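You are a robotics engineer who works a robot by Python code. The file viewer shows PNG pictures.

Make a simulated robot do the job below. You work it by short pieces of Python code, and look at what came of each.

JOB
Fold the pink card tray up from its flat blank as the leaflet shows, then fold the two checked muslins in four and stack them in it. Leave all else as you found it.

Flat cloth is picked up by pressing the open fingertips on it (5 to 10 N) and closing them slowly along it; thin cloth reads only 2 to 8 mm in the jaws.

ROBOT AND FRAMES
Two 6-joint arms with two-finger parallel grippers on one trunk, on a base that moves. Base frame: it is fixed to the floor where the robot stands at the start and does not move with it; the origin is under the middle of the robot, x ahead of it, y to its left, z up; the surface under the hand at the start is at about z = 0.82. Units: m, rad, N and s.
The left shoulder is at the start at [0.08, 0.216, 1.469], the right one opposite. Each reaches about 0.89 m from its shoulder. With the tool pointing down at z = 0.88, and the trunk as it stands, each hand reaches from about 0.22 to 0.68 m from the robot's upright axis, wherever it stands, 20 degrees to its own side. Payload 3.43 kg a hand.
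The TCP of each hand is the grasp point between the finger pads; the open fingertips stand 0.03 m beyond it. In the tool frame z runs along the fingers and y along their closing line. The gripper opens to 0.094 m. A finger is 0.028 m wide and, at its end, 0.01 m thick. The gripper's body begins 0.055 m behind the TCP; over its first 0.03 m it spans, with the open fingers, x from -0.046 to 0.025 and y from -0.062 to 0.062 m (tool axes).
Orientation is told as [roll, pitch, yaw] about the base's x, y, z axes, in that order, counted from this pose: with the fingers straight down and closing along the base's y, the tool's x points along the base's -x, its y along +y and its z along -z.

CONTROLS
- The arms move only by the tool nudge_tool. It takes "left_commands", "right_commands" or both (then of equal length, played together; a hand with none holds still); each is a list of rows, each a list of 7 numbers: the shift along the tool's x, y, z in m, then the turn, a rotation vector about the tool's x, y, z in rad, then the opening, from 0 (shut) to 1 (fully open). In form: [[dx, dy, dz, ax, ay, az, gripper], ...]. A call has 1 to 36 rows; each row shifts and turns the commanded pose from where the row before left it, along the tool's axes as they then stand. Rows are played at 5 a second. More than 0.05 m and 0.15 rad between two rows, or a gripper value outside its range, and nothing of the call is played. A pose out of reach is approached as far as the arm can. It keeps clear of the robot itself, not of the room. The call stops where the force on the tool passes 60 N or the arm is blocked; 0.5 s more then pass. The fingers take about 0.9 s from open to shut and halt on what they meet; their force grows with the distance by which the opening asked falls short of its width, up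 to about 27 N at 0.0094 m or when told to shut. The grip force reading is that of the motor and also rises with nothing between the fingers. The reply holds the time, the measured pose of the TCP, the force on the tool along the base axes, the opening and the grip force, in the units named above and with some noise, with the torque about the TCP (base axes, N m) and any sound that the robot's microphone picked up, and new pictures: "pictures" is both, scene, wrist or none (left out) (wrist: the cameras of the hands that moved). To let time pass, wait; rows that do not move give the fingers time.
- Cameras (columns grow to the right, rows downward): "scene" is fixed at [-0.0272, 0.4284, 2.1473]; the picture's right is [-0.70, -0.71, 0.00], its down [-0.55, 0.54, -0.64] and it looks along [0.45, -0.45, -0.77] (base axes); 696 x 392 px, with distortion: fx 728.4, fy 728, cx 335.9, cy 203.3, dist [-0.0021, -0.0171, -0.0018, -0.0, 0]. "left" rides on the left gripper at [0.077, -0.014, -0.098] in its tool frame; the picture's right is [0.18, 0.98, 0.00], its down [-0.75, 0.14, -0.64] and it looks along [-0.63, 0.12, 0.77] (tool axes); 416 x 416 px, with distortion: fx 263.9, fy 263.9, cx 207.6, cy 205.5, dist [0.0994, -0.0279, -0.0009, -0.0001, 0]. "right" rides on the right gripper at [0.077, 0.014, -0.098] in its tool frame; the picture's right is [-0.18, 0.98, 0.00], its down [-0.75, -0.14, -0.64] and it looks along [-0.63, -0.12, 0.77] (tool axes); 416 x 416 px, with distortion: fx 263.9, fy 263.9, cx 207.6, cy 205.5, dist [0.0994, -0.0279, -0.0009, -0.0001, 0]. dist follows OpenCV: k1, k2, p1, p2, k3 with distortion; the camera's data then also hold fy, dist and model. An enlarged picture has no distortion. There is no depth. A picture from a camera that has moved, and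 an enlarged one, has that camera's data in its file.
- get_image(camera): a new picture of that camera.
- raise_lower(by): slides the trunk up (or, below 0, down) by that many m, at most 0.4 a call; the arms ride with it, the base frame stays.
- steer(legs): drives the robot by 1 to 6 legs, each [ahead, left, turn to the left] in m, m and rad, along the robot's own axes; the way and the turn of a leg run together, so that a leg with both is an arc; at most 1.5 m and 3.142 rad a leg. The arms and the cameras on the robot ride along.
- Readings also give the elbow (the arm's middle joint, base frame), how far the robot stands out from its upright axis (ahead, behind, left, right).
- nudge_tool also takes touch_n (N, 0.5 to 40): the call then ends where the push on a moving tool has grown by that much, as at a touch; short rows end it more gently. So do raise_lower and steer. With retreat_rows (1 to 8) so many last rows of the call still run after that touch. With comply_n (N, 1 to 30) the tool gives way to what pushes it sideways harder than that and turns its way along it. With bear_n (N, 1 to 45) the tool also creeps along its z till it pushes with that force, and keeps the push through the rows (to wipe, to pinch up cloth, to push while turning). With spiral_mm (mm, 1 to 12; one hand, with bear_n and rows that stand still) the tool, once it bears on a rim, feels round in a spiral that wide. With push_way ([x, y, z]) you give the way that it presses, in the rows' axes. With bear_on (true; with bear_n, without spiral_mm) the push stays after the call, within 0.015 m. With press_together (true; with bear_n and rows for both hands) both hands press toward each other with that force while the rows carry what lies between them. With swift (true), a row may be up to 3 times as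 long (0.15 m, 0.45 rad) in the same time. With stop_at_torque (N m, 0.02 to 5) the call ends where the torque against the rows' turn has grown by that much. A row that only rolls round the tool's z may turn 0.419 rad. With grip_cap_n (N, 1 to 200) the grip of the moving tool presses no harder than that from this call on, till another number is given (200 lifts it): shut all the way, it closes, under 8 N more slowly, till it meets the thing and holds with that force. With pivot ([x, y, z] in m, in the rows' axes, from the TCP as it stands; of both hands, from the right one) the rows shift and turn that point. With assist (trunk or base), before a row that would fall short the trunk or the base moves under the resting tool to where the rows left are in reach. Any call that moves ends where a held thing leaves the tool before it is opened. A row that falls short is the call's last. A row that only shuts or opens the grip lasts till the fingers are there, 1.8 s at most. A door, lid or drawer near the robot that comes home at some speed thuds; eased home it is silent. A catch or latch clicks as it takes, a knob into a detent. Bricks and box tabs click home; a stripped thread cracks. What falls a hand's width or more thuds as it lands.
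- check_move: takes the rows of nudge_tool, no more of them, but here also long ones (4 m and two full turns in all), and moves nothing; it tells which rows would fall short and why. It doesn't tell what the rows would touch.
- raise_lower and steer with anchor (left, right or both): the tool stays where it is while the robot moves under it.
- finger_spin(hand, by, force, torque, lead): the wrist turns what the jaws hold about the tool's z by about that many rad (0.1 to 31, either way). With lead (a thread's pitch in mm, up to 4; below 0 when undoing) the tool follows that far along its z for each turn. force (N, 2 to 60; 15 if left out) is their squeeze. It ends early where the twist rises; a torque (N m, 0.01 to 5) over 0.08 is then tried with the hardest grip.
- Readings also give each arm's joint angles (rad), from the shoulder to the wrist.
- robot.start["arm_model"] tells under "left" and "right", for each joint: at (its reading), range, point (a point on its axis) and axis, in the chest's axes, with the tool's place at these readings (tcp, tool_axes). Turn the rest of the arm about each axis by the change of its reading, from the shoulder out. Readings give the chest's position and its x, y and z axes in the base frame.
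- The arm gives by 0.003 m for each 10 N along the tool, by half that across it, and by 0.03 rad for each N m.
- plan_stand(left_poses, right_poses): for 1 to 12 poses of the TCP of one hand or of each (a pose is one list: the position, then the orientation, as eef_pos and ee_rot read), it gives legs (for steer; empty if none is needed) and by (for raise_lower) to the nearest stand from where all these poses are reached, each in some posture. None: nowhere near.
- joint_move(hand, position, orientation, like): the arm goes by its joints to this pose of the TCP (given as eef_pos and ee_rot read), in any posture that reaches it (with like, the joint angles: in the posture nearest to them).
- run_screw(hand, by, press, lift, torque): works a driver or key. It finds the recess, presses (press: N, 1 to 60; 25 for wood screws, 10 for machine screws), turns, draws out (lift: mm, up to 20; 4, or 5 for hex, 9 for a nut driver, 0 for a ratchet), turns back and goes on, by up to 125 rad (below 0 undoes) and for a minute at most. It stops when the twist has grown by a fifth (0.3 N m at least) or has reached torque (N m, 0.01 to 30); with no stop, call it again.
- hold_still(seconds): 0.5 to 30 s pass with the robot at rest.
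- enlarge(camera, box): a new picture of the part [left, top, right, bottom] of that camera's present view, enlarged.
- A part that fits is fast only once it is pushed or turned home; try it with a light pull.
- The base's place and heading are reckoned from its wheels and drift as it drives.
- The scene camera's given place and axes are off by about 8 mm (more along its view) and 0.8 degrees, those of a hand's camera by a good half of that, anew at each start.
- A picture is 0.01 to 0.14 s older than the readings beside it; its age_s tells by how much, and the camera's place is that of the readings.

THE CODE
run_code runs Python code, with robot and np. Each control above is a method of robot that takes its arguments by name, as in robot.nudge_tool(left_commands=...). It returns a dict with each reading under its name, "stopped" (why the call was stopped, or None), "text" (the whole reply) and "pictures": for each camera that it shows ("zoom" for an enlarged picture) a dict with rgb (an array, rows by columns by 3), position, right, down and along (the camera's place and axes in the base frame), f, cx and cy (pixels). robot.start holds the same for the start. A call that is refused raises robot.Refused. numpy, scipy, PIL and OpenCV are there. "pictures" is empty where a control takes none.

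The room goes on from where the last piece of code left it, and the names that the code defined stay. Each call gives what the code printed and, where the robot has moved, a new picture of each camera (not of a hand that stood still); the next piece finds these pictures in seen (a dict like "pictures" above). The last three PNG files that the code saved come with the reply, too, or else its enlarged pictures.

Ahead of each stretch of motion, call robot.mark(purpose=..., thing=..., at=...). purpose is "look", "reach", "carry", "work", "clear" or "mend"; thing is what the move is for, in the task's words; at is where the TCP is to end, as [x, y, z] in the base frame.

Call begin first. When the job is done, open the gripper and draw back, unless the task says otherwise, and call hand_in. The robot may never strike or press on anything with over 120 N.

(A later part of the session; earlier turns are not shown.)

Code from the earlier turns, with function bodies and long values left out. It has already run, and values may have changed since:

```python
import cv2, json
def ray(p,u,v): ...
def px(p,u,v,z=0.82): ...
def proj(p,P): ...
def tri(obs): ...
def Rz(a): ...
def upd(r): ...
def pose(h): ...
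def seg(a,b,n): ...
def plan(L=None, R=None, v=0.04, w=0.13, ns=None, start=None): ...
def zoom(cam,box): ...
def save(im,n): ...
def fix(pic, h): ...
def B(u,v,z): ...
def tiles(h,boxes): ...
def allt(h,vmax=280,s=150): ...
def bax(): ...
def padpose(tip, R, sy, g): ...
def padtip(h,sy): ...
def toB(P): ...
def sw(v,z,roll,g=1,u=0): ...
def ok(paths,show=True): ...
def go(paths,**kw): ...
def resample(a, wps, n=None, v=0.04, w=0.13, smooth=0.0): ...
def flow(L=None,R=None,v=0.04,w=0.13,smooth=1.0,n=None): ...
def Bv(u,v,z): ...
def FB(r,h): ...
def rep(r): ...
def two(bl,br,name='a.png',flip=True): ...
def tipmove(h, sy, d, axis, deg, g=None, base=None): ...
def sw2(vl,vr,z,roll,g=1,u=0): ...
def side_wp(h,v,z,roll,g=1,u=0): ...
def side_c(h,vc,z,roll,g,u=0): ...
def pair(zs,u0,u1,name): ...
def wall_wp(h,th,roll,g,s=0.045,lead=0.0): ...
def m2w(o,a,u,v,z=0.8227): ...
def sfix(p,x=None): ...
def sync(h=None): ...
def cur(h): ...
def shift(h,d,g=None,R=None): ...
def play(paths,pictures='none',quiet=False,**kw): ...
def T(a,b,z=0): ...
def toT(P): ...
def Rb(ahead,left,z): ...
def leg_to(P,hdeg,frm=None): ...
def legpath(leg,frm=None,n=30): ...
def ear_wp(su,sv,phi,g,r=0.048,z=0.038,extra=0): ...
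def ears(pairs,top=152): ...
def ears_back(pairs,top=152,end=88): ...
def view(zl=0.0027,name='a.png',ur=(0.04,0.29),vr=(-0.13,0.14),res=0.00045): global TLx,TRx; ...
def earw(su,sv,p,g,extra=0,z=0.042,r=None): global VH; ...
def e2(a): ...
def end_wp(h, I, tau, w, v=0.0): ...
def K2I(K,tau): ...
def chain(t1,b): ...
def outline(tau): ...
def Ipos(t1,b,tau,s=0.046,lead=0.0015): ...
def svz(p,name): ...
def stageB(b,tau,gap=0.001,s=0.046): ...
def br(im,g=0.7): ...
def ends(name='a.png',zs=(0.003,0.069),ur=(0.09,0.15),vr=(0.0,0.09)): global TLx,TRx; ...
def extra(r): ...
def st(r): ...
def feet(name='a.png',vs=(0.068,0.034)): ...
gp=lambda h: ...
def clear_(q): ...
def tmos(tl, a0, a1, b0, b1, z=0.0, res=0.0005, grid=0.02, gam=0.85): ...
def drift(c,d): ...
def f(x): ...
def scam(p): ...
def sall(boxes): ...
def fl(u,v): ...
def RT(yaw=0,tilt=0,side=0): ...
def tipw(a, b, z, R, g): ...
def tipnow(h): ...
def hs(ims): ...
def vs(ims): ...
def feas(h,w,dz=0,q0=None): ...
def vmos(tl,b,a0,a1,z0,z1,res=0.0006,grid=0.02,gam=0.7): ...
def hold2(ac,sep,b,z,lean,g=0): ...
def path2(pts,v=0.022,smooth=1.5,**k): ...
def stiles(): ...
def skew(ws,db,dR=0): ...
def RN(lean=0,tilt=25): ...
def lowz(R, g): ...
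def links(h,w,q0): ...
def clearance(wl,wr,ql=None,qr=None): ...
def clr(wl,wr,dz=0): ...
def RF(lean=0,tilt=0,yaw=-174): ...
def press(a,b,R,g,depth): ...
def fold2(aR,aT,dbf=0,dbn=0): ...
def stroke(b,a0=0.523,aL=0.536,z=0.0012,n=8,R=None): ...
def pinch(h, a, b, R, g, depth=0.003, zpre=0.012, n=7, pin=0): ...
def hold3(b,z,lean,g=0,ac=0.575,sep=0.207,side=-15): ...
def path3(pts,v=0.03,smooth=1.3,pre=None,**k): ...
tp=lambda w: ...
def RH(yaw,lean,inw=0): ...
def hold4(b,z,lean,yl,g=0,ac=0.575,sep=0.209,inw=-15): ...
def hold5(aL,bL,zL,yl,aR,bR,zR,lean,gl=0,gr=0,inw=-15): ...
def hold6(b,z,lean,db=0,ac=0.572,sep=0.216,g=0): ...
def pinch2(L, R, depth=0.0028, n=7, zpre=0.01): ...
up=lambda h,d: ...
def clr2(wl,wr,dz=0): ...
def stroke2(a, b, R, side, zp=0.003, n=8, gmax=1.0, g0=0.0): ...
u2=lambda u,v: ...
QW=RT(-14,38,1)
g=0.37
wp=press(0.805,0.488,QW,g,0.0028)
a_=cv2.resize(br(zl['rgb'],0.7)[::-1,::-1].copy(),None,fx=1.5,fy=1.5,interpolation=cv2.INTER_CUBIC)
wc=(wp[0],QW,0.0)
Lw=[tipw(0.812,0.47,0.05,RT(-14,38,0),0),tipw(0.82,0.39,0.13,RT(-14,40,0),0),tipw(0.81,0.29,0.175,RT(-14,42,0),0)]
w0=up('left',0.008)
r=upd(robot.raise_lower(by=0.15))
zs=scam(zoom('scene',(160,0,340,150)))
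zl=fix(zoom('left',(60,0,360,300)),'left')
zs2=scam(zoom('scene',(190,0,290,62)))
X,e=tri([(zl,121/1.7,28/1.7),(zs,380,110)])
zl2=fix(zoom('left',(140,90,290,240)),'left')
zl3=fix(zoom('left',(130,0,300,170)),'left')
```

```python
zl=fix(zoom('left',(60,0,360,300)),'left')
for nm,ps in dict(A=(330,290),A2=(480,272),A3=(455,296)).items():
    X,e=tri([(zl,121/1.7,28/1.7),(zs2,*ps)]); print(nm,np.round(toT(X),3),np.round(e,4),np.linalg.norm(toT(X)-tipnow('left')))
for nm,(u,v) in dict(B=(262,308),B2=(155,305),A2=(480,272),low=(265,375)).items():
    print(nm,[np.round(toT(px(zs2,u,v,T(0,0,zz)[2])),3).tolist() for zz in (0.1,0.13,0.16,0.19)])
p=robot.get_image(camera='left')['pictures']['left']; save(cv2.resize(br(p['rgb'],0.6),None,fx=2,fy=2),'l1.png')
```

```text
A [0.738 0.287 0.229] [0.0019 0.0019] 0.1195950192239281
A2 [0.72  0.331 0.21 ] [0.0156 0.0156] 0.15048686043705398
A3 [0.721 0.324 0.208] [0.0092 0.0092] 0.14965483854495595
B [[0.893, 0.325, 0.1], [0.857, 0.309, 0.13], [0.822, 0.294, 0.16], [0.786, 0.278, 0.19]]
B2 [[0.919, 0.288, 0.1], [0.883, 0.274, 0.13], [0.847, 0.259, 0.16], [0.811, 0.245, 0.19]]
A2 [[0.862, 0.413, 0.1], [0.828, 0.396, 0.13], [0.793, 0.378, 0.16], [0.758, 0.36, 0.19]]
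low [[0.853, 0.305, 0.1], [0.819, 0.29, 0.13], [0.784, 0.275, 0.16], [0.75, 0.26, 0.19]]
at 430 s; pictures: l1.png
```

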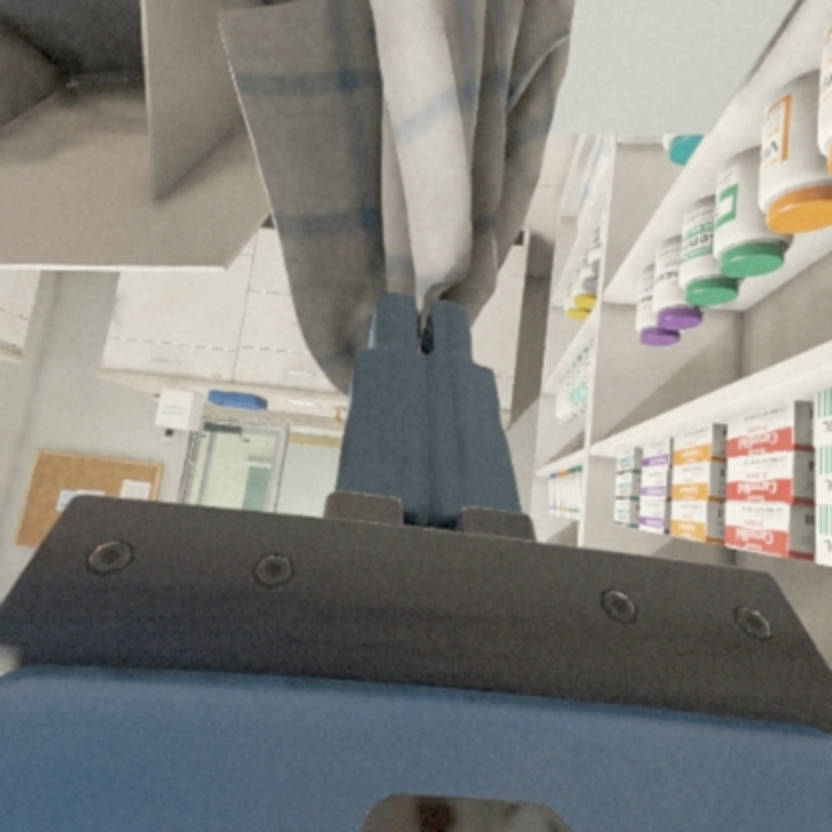

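```python
pl=fix(p,'left')
pts={}
for nm,(a_,b_) in dict(A=((220,12),(330,290)),e1=((243,88),(325,197)),c1=((352,83),(372,192)),e2=((280,226),(332,80)),c2=((366,220),(372,87)),s=((345,-2),(372,258))).items():
    X,e=tri([(pl,a_[0]/2,a_[1]/2),(zs2,*b_)]); pts[nm]=toT(X); print(nm,np.round(toT(X),3),np.round(e,4))
```

```text
A [0.739 0.287 0.227] [0.0009 0.0009]
e1 [0.75  0.292 0.254] [0.0047 0.0047]
c1 [0.774 0.322 0.228] [0.0061 0.0061]
e2 [0.763 0.307 0.291] [0.0064 0.0064]
c2 [0.782 0.333 0.27 ] [0.0033 0.0033]
s [0.769 0.316 0.202] [0.0064 0.0064]
at 430 s; pictures: none, as the robot has not moved
```

```python
for nm,(a_,b_) in dict(Be2=((398,138),(245,130)),Be1=((398,138),(250,238))).items():
    X,e=tri([(pl,a_[0]/2,a_[1]/2),(zs2,*b_)]); print(nm,np.round(toT(X),3),np.round(e,4))
QA=RT(42,57); tgt=tipw(0.758,0.307,0.225,QA,0.45); pre=(tgt[0]-QA[:,2]*0.065,QA,0.45)
Rw=[tipw(0.52,0.22,0.26,RT(-25,38,14),0.45),pre]
P=flow(R=Rw,v=0.035,w=0.14)
print(len(P['right']),[clr2(cur('left'),x) for x in P['right'][::3]+[pre,tgt]]); print(feas('right',tgt)); print(ok(P))
```

```text
Be2 [0.798 0.288 0.264] [0.0011 0.0011]
Be1 [0.789 0.288 0.242] [0.0201 0.0201]
17 [(0.27, 0.0), (0.227, 0.0), (0.203, 0.0), (0.151, 0.0), (0.11, 0.0), (0.076, 0.0), (0.065, 0.0), (0.062, 0.0)]
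(array([-0.5579,  0.3077,  0.    ,  1.5237,  0.1947, -0.8527, -0.2247]), np.float64(9.000666772939371e-12))
True
at 430 s; pictures: scene
```

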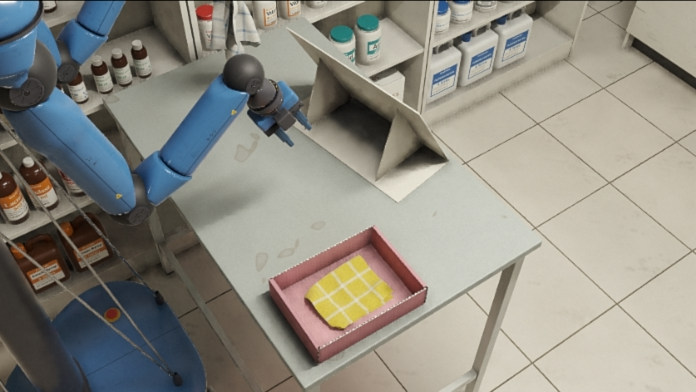

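```python
robot.mark(purpose='reach',thing='hanging corner of the white checked muslin',at=list(tgt[0]))
r=go(P); extra(r)
pr=fix(robot.get_image(camera='right')['pictures']['right'],'right'); pl=fix(robot.get_image(camera='left')['pictures']['left'],'left')
imr=cv2.resize(br(pr['rgb'],0.6),None,fx=2,fy=2,interpolation=cv2.INTER_CUBIC); iml=cv2.resize(br(pl['rgb'],0.6),None,fx=2,fy=2,interpolation=cv2.INTER_CUBIC)
for im,pc in ((imr,pr),(iml,pl)):
    for k,v in pts.items():
        u=proj(pc,T(*v))[0]*2; cv2.circle(im,(int(u[0]),int(u[1])),3,(255,0,0),-1); cv2.putText(im,k,(int(u[0])+4,int(u[1])),0,0.45,(255,0,0),1)
save(np.hstack([imr,iml]),'r1.png')
```

```text
t 434.2 stopped: None
  right p [ 1.1483 -0.3193  1.099 ] rpy [  0.5 -57.3 -56.4] F [-0.3, 1.9, -0.5] open 0.0418 gf 0.0 q [-0.53  0.18  0.    1.82  0.2  -1.02 -0.21]
  extra: []
at 434 s; pictures: scene, right, r1.png
```

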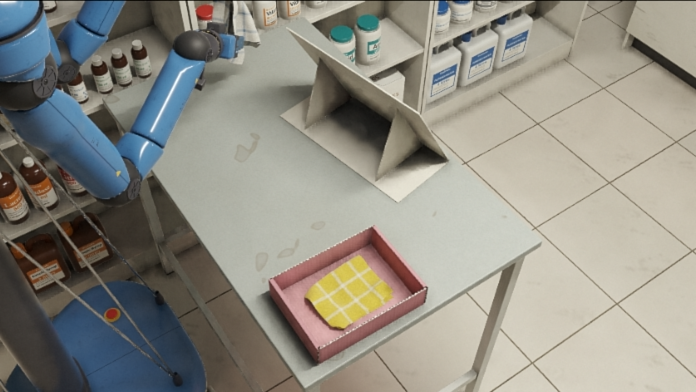

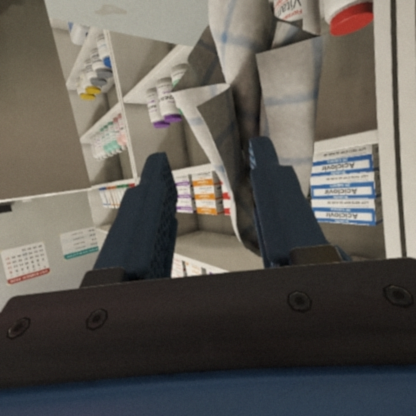

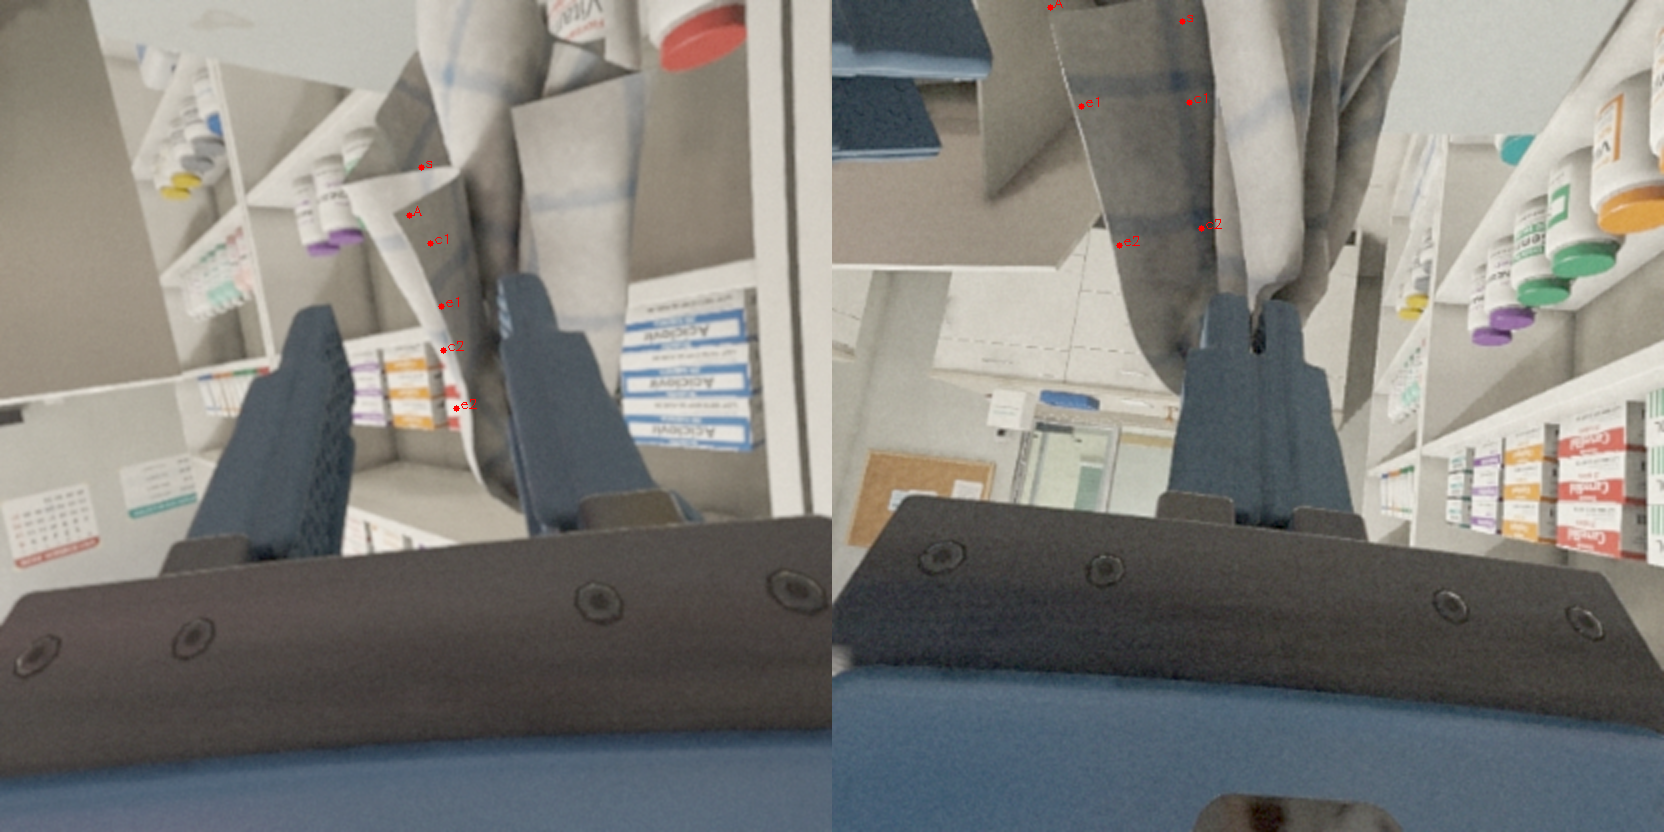

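```python
zr=fix(zoom('right',(160,60,280,180)),'right'); save(cv2.resize(br(zr['rgb'],0.6),None,fx=2,fy=2,interpolation=cv2.INTER_CUBIC),'r1.png')
p0,Q0=pose('right'); t0=p0+Q0[:,2]*0.03
for nm,(a_,b_) in dict(A=((395,213),(220,12)),e1=((436,290),(243,88)),c1=((466,245),(352,83)),s=((456,172),(345,-2))).items():
    X,e=tri([(pr,a_[0]/2,a_[1]/2),(pl,b_[0]/2,b_[1]/2)]); print(nm,np.round(toT(X),3),np.round(e,4),'tool',np.round(Q0.T@(X-t0),4))
```

```text
A [0.737 0.291 0.225] [0.0004 0.0004] tool [ 0.0161 -0.0052  0.0441]
e1 [0.748 0.291 0.249] [0.0002 0.0002] tool [-0.0083  0.0035  0.0373]
c1 [0.777 0.306 0.233] [0.0008 0.0008] tool [-0.0107  0.0149  0.072 ]
s [0.772 0.301 0.208] [0. 0.] tool [0.0134 0.0148 0.0793]
at 434 s; pictures: r1.png
```

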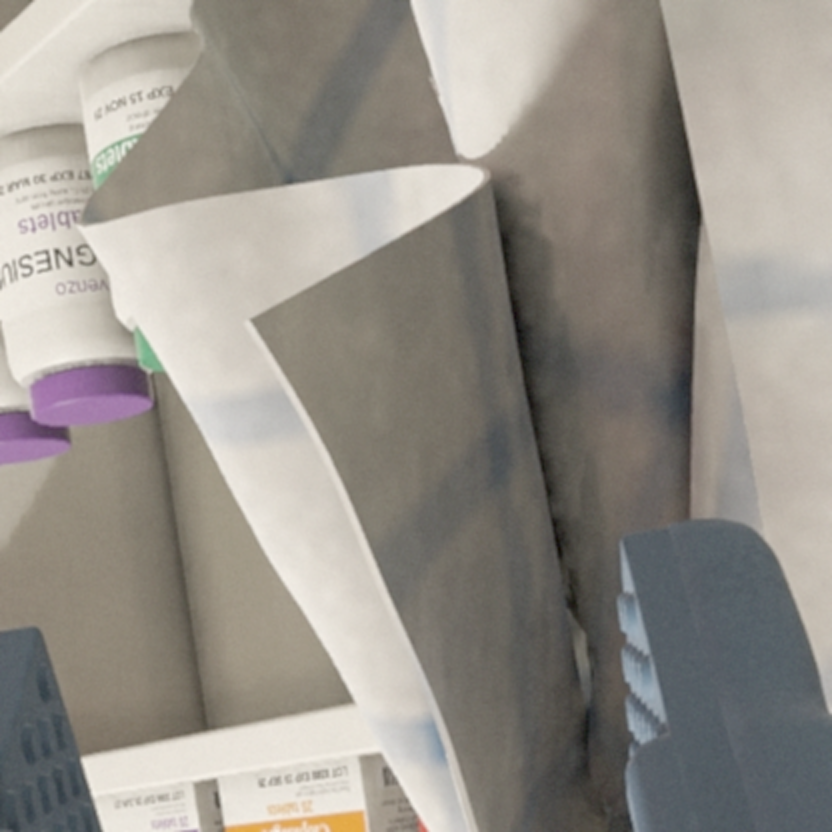

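```python
tt=toT(t0+Q0@np.array([0.0025,0.008,0.064])); print(tt)
QA=RT(54,68); tgt=tipw(*tt,QA,0.42); mid=(tgt[0]-QA[:,2]*0.035,QA,0.42)
print(clr2(cur('left'),tgt))
r=go(plan(R=[mid,tgt,tgt],v=0.013),quiet=True)
zr=fix(zoom('right',(130,70,290,230)),'right'); a_=cv2.resize(br(zr['rgb'],0.6),None,fx=1.5,fy=1.5,interpolation=cv2.INTER_CUBIC)
wc=(tgt[0],QA,0.0); r=go(plan(R=[wc,wc],ns=[3,2]))
zr=fix(zoom('right',(130,70,290,230)),'right'); zl=fix(zoom('left',(50,0,250,200)),'left')
save(np.hstack([a_]+[cv2.resize(br(x['rgb'],0.6),None,fx=1.5,fy=1.5,interpolation=cv2.INTER_CUBIC) for x in (zr,zl)]),'r1.png')
```

```text
[0.7625 0.3002 0.2257]
(0.087, 0.0)
t 437.9 stopped: None
  right p [ 1.1791 -0.3593  1.0587] rpy [  0.3 -67.9 -44.2] F [0.0, 0.2, -0.4] open 0.0058 gf 26.9 q [-0.47  0.27  0.    1.46  0.69 -0.71 -0.75]
at 439 s; pictures: scene, right, r1.png
```

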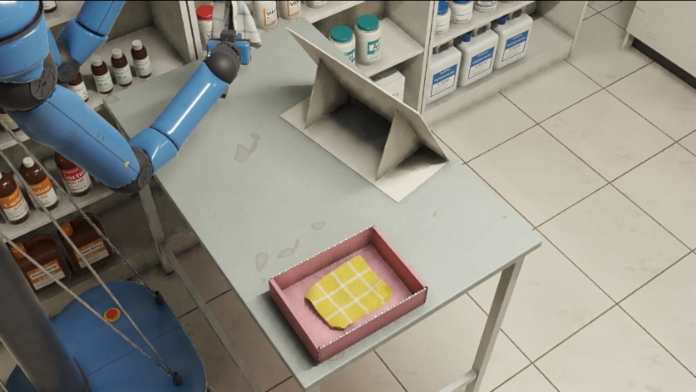

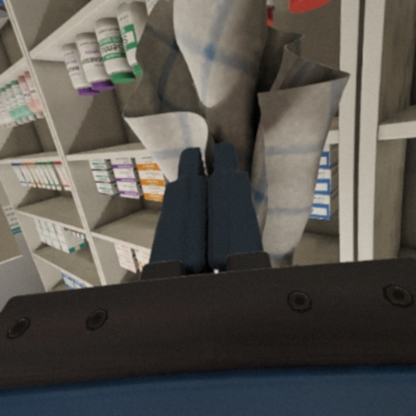

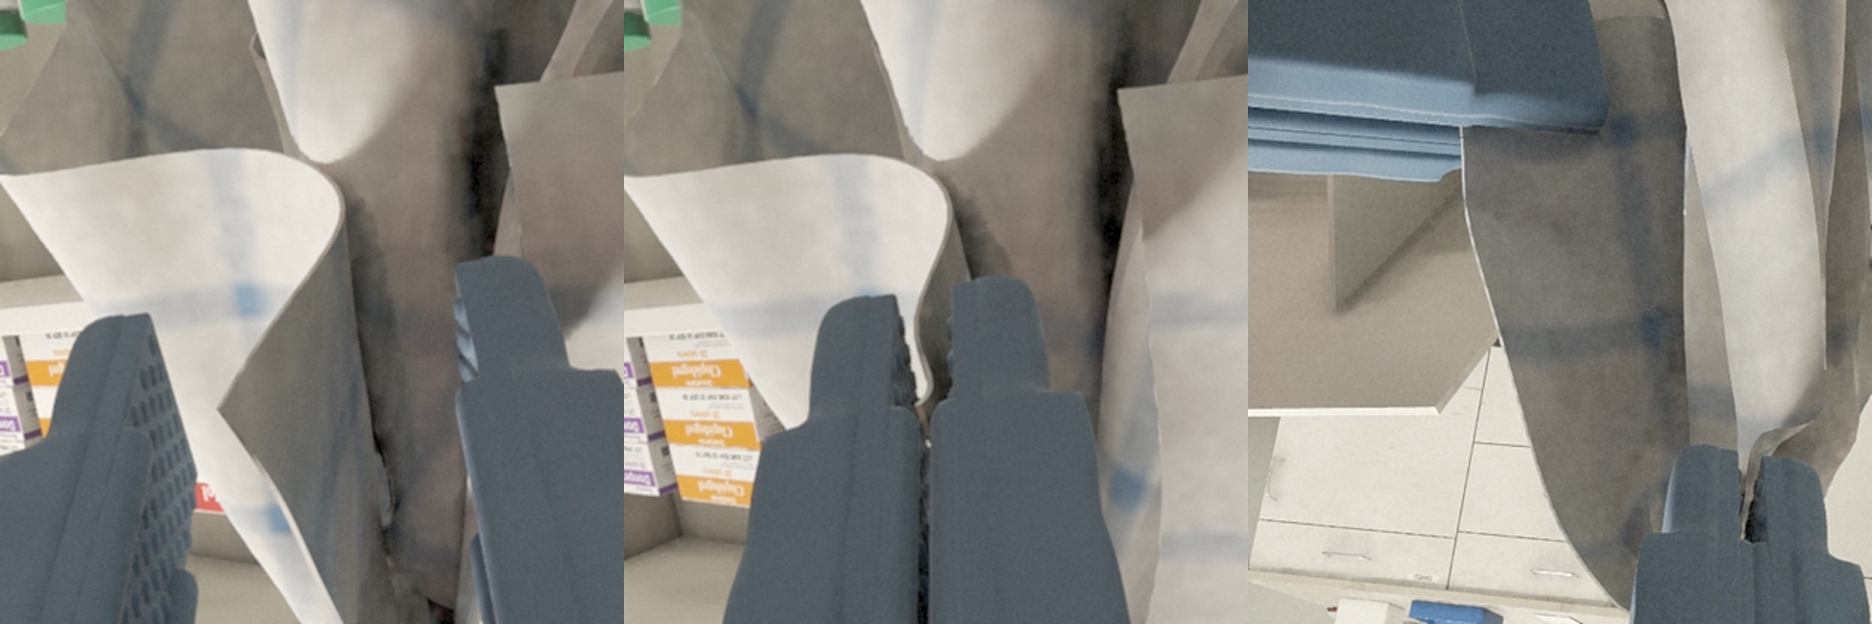

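```python
w1=tipw(0.695,0.295,0.32,RH(80,50,12),0)
P=flow(R=[tipw(0.725,0.295,0.26,RT(62,58,-10),0),w1],v=0.025,w=0.13)
print([clr2(cur('left'),x) for x in P['right'][::2]])
robot.mark(purpose='carry',thing='white checked muslin, taking it over by its corner',at=list(T(0.52,0.27,0.40)))
r=go(P); extra(r)
zs=scam(zoom('scene',(170,0,340,130))); save(br(zs['rgb'],0.85),'s1.png')
```

```text
[(0.082, 0.0), (0.073, 0.0), (0.061, 0.0), (0.051, 0.0), (0.044, 0.0)]
t 441.9 stopped: None
  right p [ 1.129  -0.3416  1.161 ] rpy [-49.2 -15.6  -5.1] F [-2.3, 2.2, -0.1] open 0.0059 gf 27.2 q [-0.64  0.35  0.    1.85 -0.29 -1.35 -0.92]
  extra: []
at 443 s; pictures: scene, right, s1.png
```

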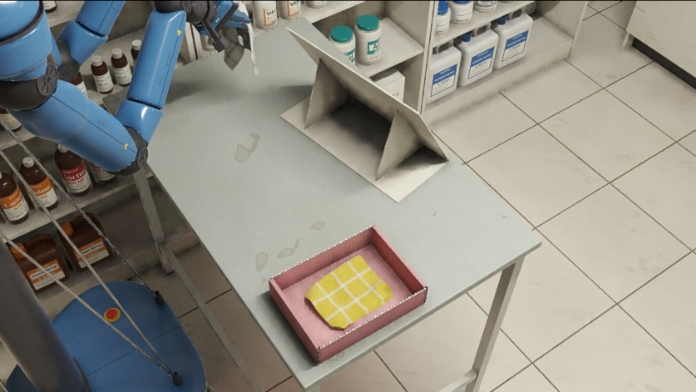

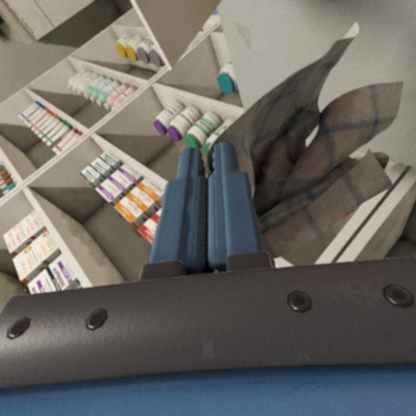

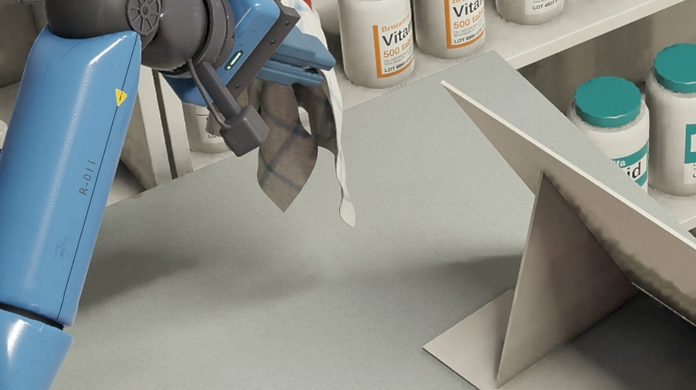

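```python
pl=fix(robot.get_image(camera='left')['pictures']['left'],'left'); zr=fix(zoom('right',(170,0,416,260)),'right')
save(np.hstack([cv2.resize(br(x['rgb'],0.6),None,fx=2,fy=2,interpolation=cv2.INTER_CUBIC) for x in (pl,zr)]),'l1.png')
```

```text
at 443 s; pictures: l1.png
```

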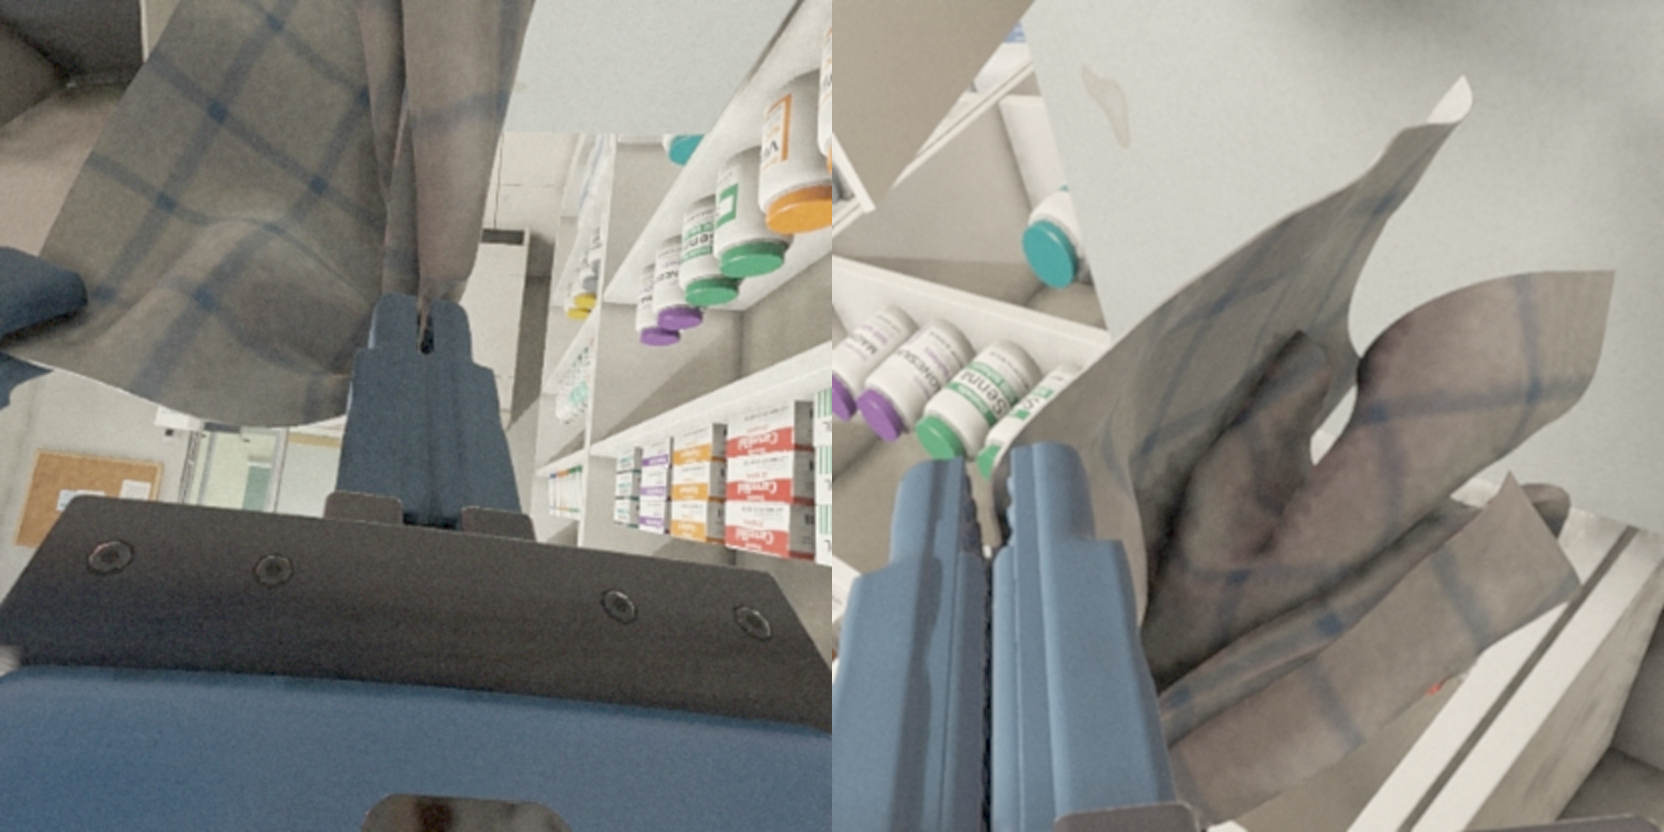

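```python
l0=cur('left'); lo=(l0[0],l0[1],0.5)
Rw=[tipw(0.62,0.29,0.365,RH(86,46,6),0),tipw(0.54,0.28,0.375,RH(90,44,0),0)]
Lw=[tipw(0.82,0.25,0.29,RT(-25,46,0),0.5),tipw(0.73,0.185,0.17,RT(-58,56,0),0.45)]
n=12
P={'left':seg(l0,lo,2)+[lo]*2+resample(lo,Lw,n,0.03,0.13,1.0),'right':[cur('right')]*3+resample(cur('right'),Rw,9,0.03,0.13,1.0)}
P['right']+=[P['right'][-1]]*(len(P['left'])-len(P['right']))
print([clr2(x,y) for x,y in zip(P['left'][::2],P['right'][::2])]); print(feas('left',Lw[-1]))
r=go(P); extra(r)
robot.hold_still(seconds=1.0)
zs=scam(zoom('scene',(180,10,380,190))); save(br(zs['rgb'],0.85),'s1.png')
pl=fix(robot.get_image(camera='left')['pictures']['left'],'left'); pr=fix(robot.get_image(camera='right')['pictures']['right'],'right')
save(np.hstack([cv2.resize(br(x['rgb'],0.6),None,fx=2,fy=2,interpolation=cv2.INTER_CUBIC) for x in (pl,pr)]),'l1.png')
```

```text
[(0.044, 0.0), (0.044, 0.0), (0.07, 0.0), (0.114, 0.0), (0.154, 0.0), (0.192, 0.0), (0.216, 0.0), (0.227, 0.0)]
(array([ 0.2563, -0.0883,  0.    ,  1.8522,  0.9254, -1.436 , -1.2398]), np.float64(1.3423908569226584e-08))
t 447.4 stopped: None
  left p [ 1.2052 -0.2507  1.0076] rpy [   0.8  -55.8 -156.3] F [0.4, -3.1, 1.8] open 0.0436 gf 0.1 q [ 0.26 -0.09  0.    1.86  0.92 -1.43 -1.24]
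  right p [ 0.9841 -0.3084  1.2176] rpy [-43.7  -0.3  -8. ] F [-0.2, 0.6, 1.6] open 0.0058 gf 26.9 q [-0.43  0.36  0.    2.14 -0.3  -1.77 -1.31]
  extra: []
at 449 s; pictures: scene, right, left, s1.png, l1.png
```

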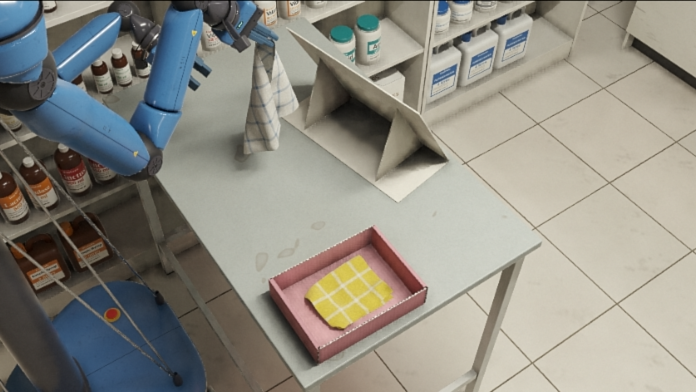

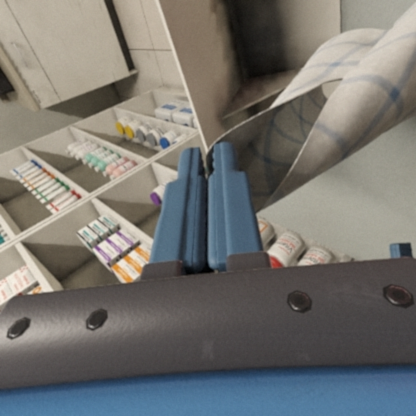

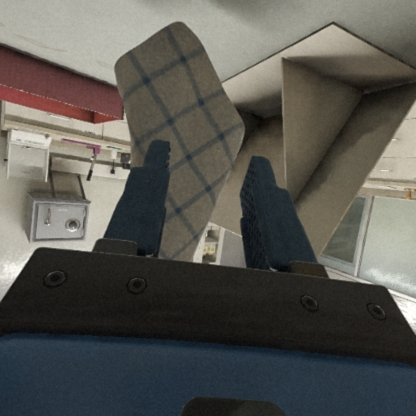

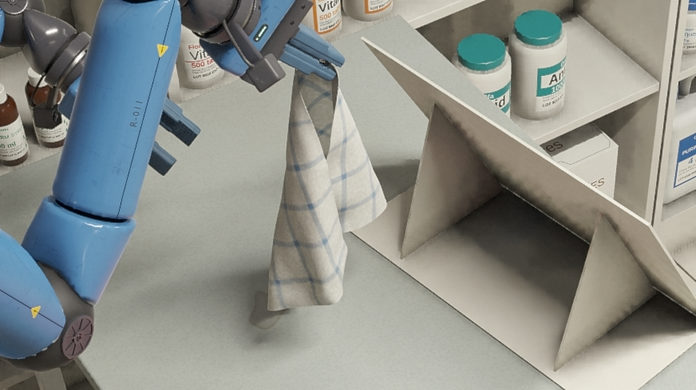

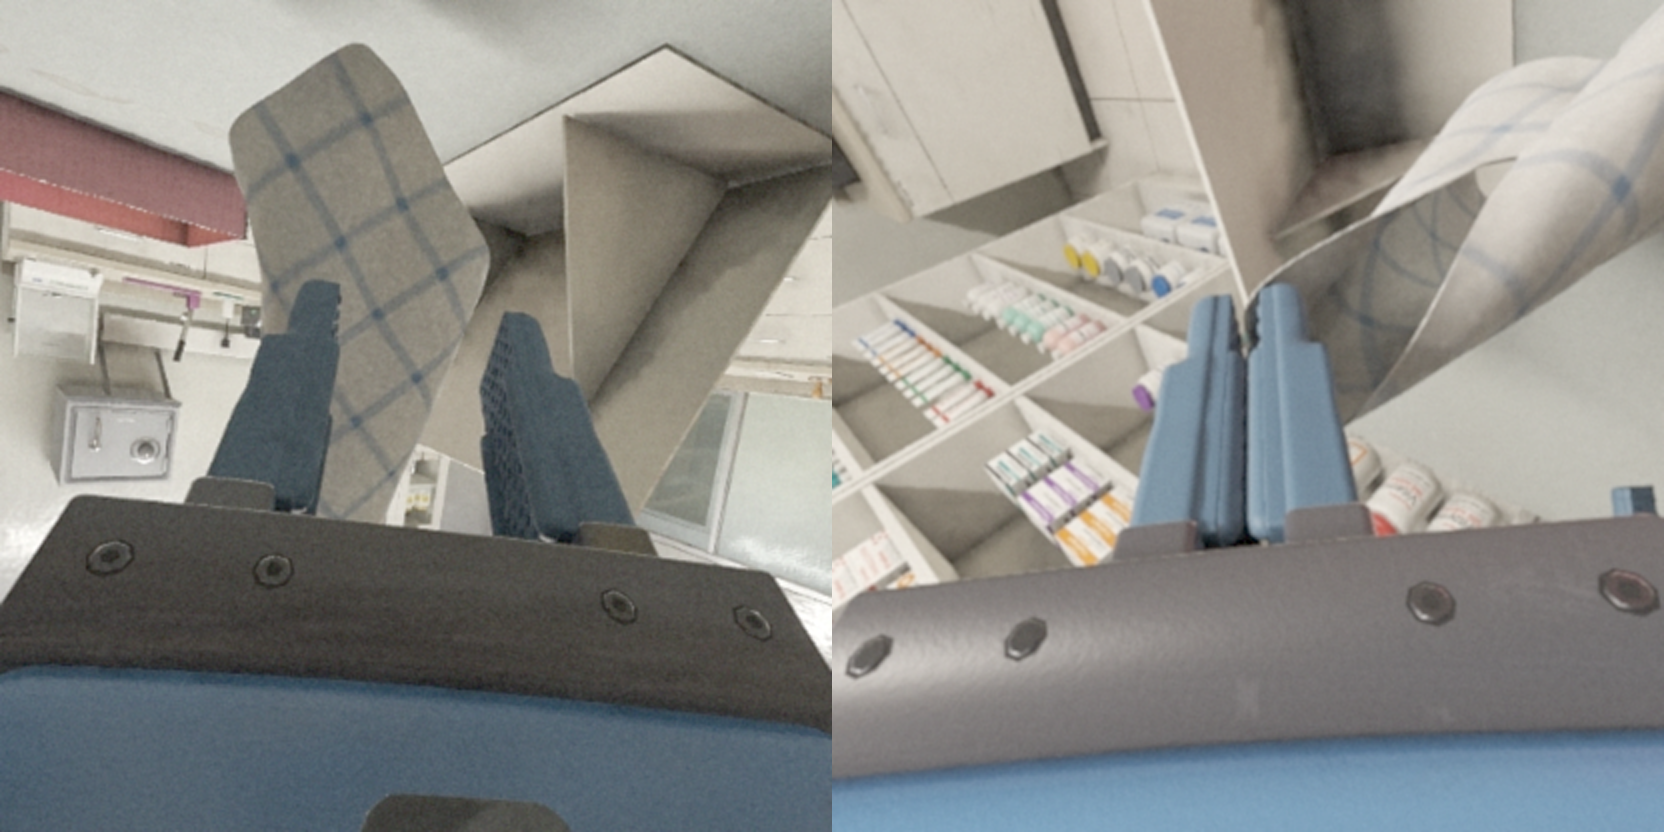

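```python
za=scam(zoom('scene',(225,80,315,160))); zb=scam(zoom('scene',(225,30,315,110)))
save(np.vstack([br(zb['rgb'],0.9),br(za['rgb'],0.9)]),'s1.png')
zr=fix(zoom('right',(236,0,416,180)),'right'); zl=fix(zoom('left',(90,0,290,200)),'left')
save(np.hstack([cv2.resize(br(x['rgb'],0.65),None,fx=1.8,fy=1.8,interpolation=cv2.INTER_CUBIC) for x in (zl,zr)]),'l1.png')
```

```text
at 449 s; pictures: s1.png, l1.png
```

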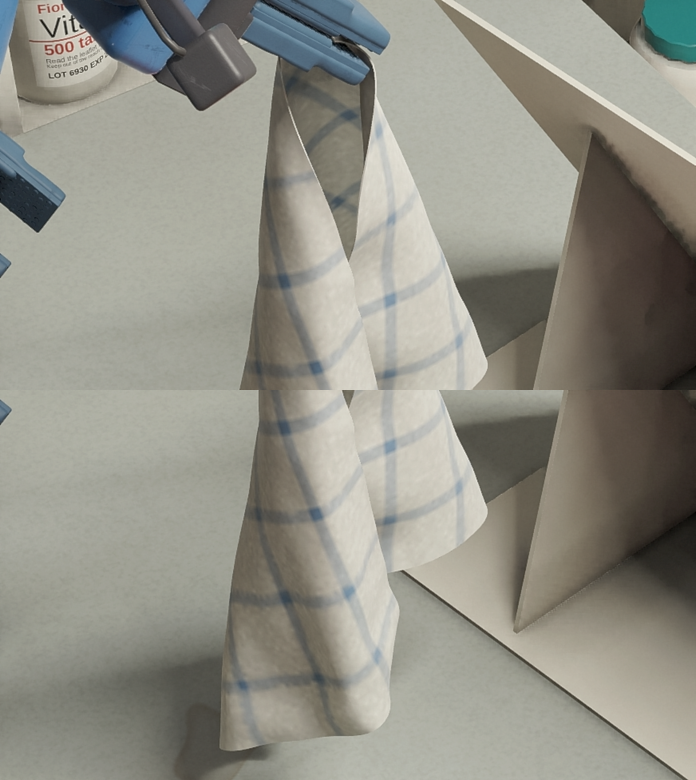

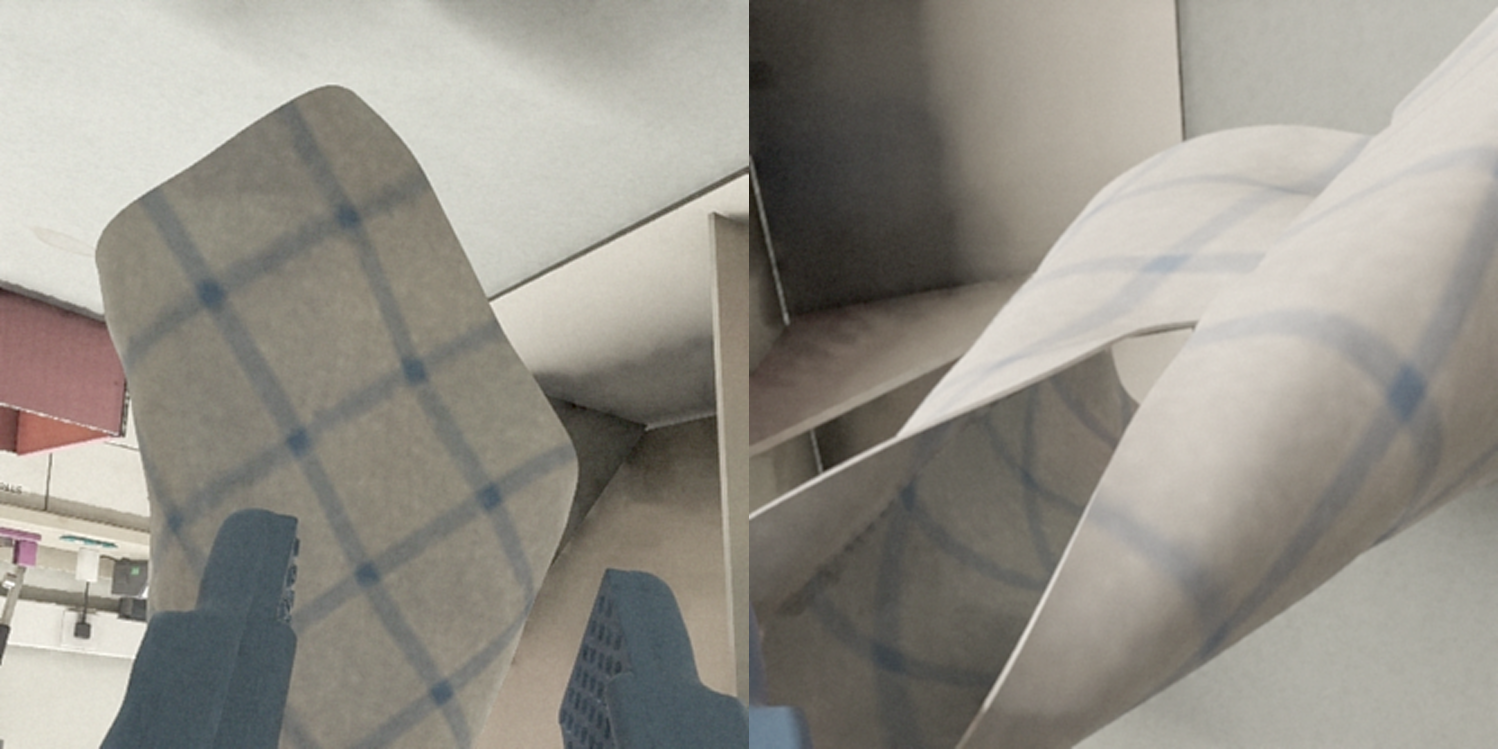

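```python
zc=scam(zoom('scene',(228,135,292,171))); save(br(zc['rgb'],0.9),'s1.png')
zl2=fix(zoom('left',(110,0,230,120)),'left'); save(cv2.resize(br(zl2['rgb'],0.6),None,fx=1.8,fy=1.8,interpolation=cv2.INTER_CUBIC),'l1.png')
for nm,(a_,b_) in dict(nearfold=((97,245),(221,357)),tip=((330,86),(270,360)),cr=((210,293),(243,296)),farfold=((578,465),(487,125))).items():
    X,e=tri([(zl,a_[0]/1.8,a_[1]/1.8),(za,*b_)]); print(nm,np.round(toT(X),3),np.round(e,4))
o,d=ray(zl,330/1.8,86/1.8); print([np.round(toT(o+d*s),3).tolist() for s in (0.2,0.24,0.28,0.32,0.36)])
```

```text
nearfold [0.554 0.185 0.075] [0.0005 0.0005]
tip [0.588 0.229 0.022] [0.004 0.004]
cr [0.576 0.21  0.084] [0.0001 0.0001]
farfold [0.587 0.357 0.104] [0.0074 0.0074]
[[0.693, 0.177, 0.085], [0.662, 0.194, 0.067], [0.631, 0.21, 0.049], [0.599, 0.227, 0.03], [0.568, 0.244, 0.012]]
at 449 s; pictures: s1.png, l1.png
```

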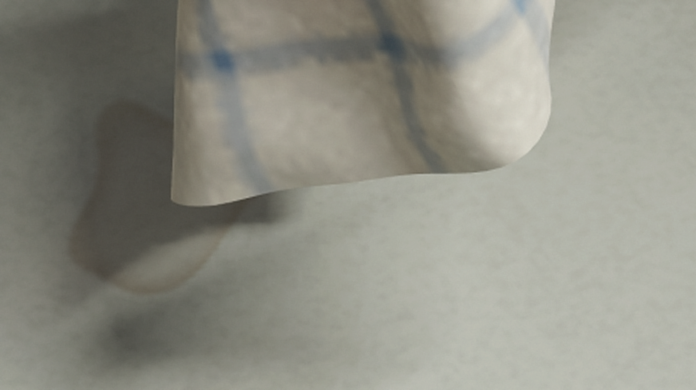

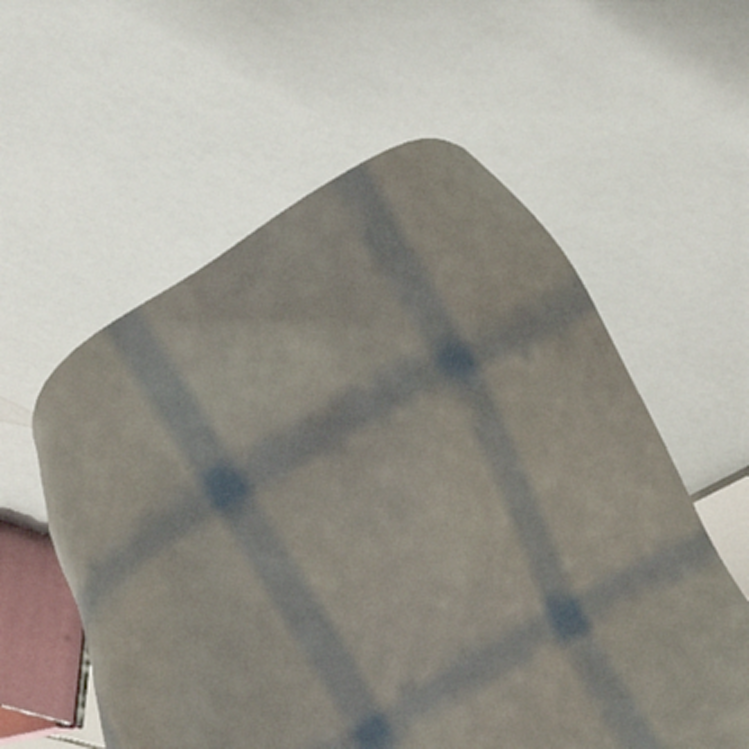

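```python
QC=RT(-70,50); tgtC=tipw(0.573,0.240,0.036,QC,0.75); pre=(tgtC[0]-QC[:,2]*0.055,QC,0.75)
wr=shift('right',[0,0,0.016])
P=flow(L=[pre],R=[wr],v=0.025); print(clr2(pre,wr),clr2(tgtC,wr))
robot.mark(purpose='reach',thing='lowest corner of the white checked muslin',at=list(tgtC[0]))
r=go(P); extra(r)
pl2=fix(robot.get_image(camera='left')['pictures']['left'],'left'); save(cv2.resize(br(pl2['rgb'],0.6),None,fx=2,fy=2,interpolation=cv2.INTER_CUBIC),'l1.png')
zc=scam(zoom('scene',(205,95,315,170))); save(br(zc['rgb'],0.8),'s1.png')
```

```text
(0.237, 0.0) (0.22, 0.0)
t 451.3 stopped: None
  left p [ 1.0838 -0.28    0.9106] rpy [   0.4  -50.2 -168.3] F [0.6, -1.6, 1.4] open 0.0707 gf 0.0 q [-0.08  0.13  0.    1.35  0.86 -1.19 -1.36]
  right p [ 0.9836 -0.3087  1.2339] rpy [-43.7  -0.2  -8. ] F [0.3, 2.1, 0.8] open 0.0058 gf 27.0 q [-0.42  0.39  0.    2.15 -0.3  -1.82 -1.32]
  extra: []
at 451 s; pictures: scene, right, left, l1.png, s1.png
```

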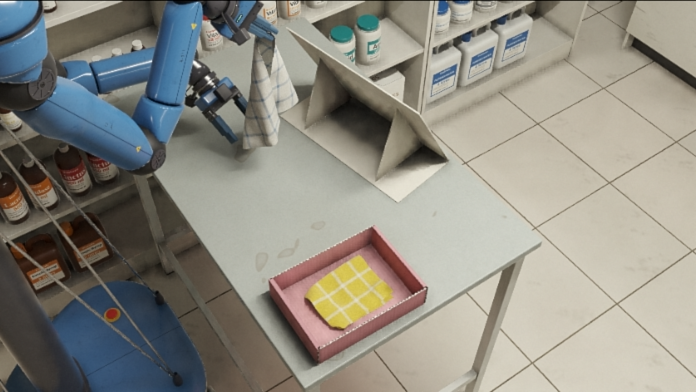

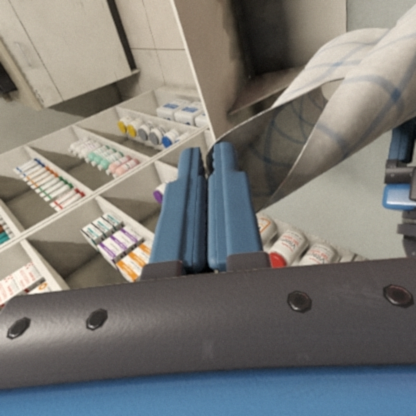

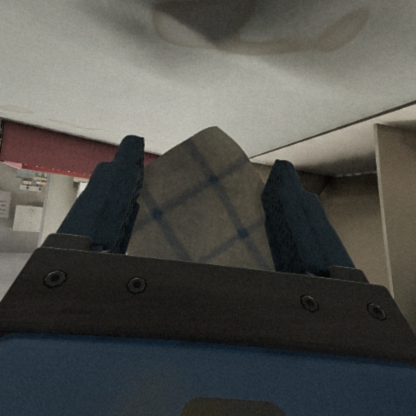

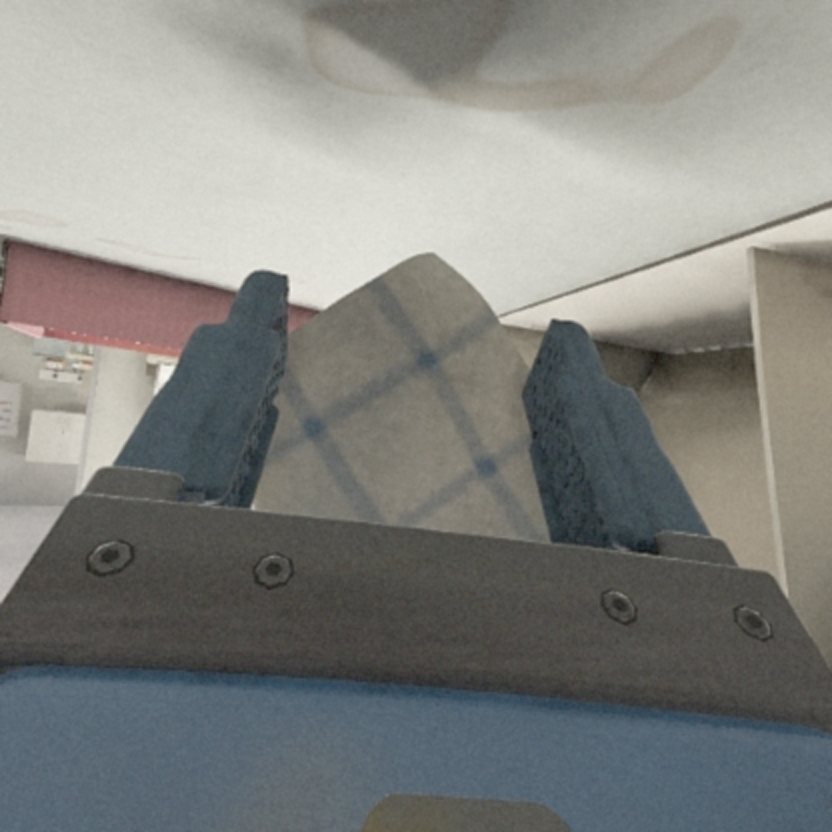

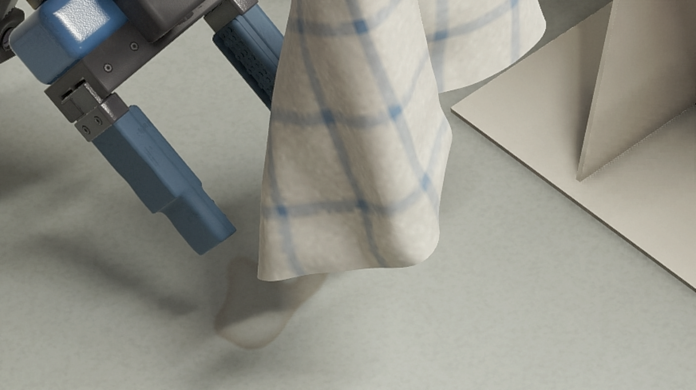

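```python
zl_s=dict(zl); zl_s['position']=zl['position']+np.array([0,0,0.0163])
p0,Q0=pose('left'); t0=p0+Q0[:,2]*0.03
for nm,(a_,b_) in dict(tip=((330,86),(430,253)),cr=((347,217),(428,358)),el=((292,102),(374,279)),er=((425,178),(497,316)),cr2=((210,293),(316,427))).items():
    X,e=tri([(zl_s,a_[0]/1.8,a_[1]/1.8),(pl2,b_[0]/2,b_[1]/2)]); print(nm,np.round(toT(X),3),np.round(e,4),'tool',np.round(Q0.T@(X-t0),4))
```

```text
tip [0.578 0.241 0.034] [0.0025 0.0025] tool [0.0035 0.0025 0.0534]
cr [0.592 0.242 0.073] [0.0001 0.0001] tool [-0.018   0.0076  0.0189]
el [0.594 0.219 0.052] [0.0005 0.0005] tool [ 0.0043 -0.0131  0.0238]
er [0.596 0.263 0.055] [0.0003 0.0003] tool [-0.0062  0.0295  0.0329]
cr2 [0.575 0.211 0.1  ] [0.0003 0.0003] tool [-0.0428 -0.0264  0.0052]
at 451 s; pictures: none, as the robot has not moved
```

```python
tt=toT(t0+Q0@np.array([0.002,0.006,0.05])); print(tt)
w=tipw(*tt,QC,0.85); wc=(w[0],QC,0.0)
r=go(plan(L=[w,wc,wc],v=0.015,ns=[3,7,3])); extra(r)
zl=fix(zoom('left',(90,40,330,280)),'left'); save(cv2.resize(br(zl['rgb'],0.5),None,fx=1.6,fy=1.6,interpolation=cv2.INTER_CUBIC),'l1.png')
zc=scam(zoom('scene',(205,95,315,170))); save(br(zc['rgb'],0.8),'s1.png')
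```

```text
[0.5807 0.2439 0.0375]
t 461.7 stopped: None
  left p [ 1.0496 -0.2942  0.877 ] rpy [   0.2  -49.6 -168.2] F [0.1, -0.4, 0.8] open 0.0067 gf 12.9 q [-0.15  0.23  0.    1.12  0.88 -1.05 -1.42]
  extra: []
at 462 s; pictures: scene, left, l1.png, s1.png
```

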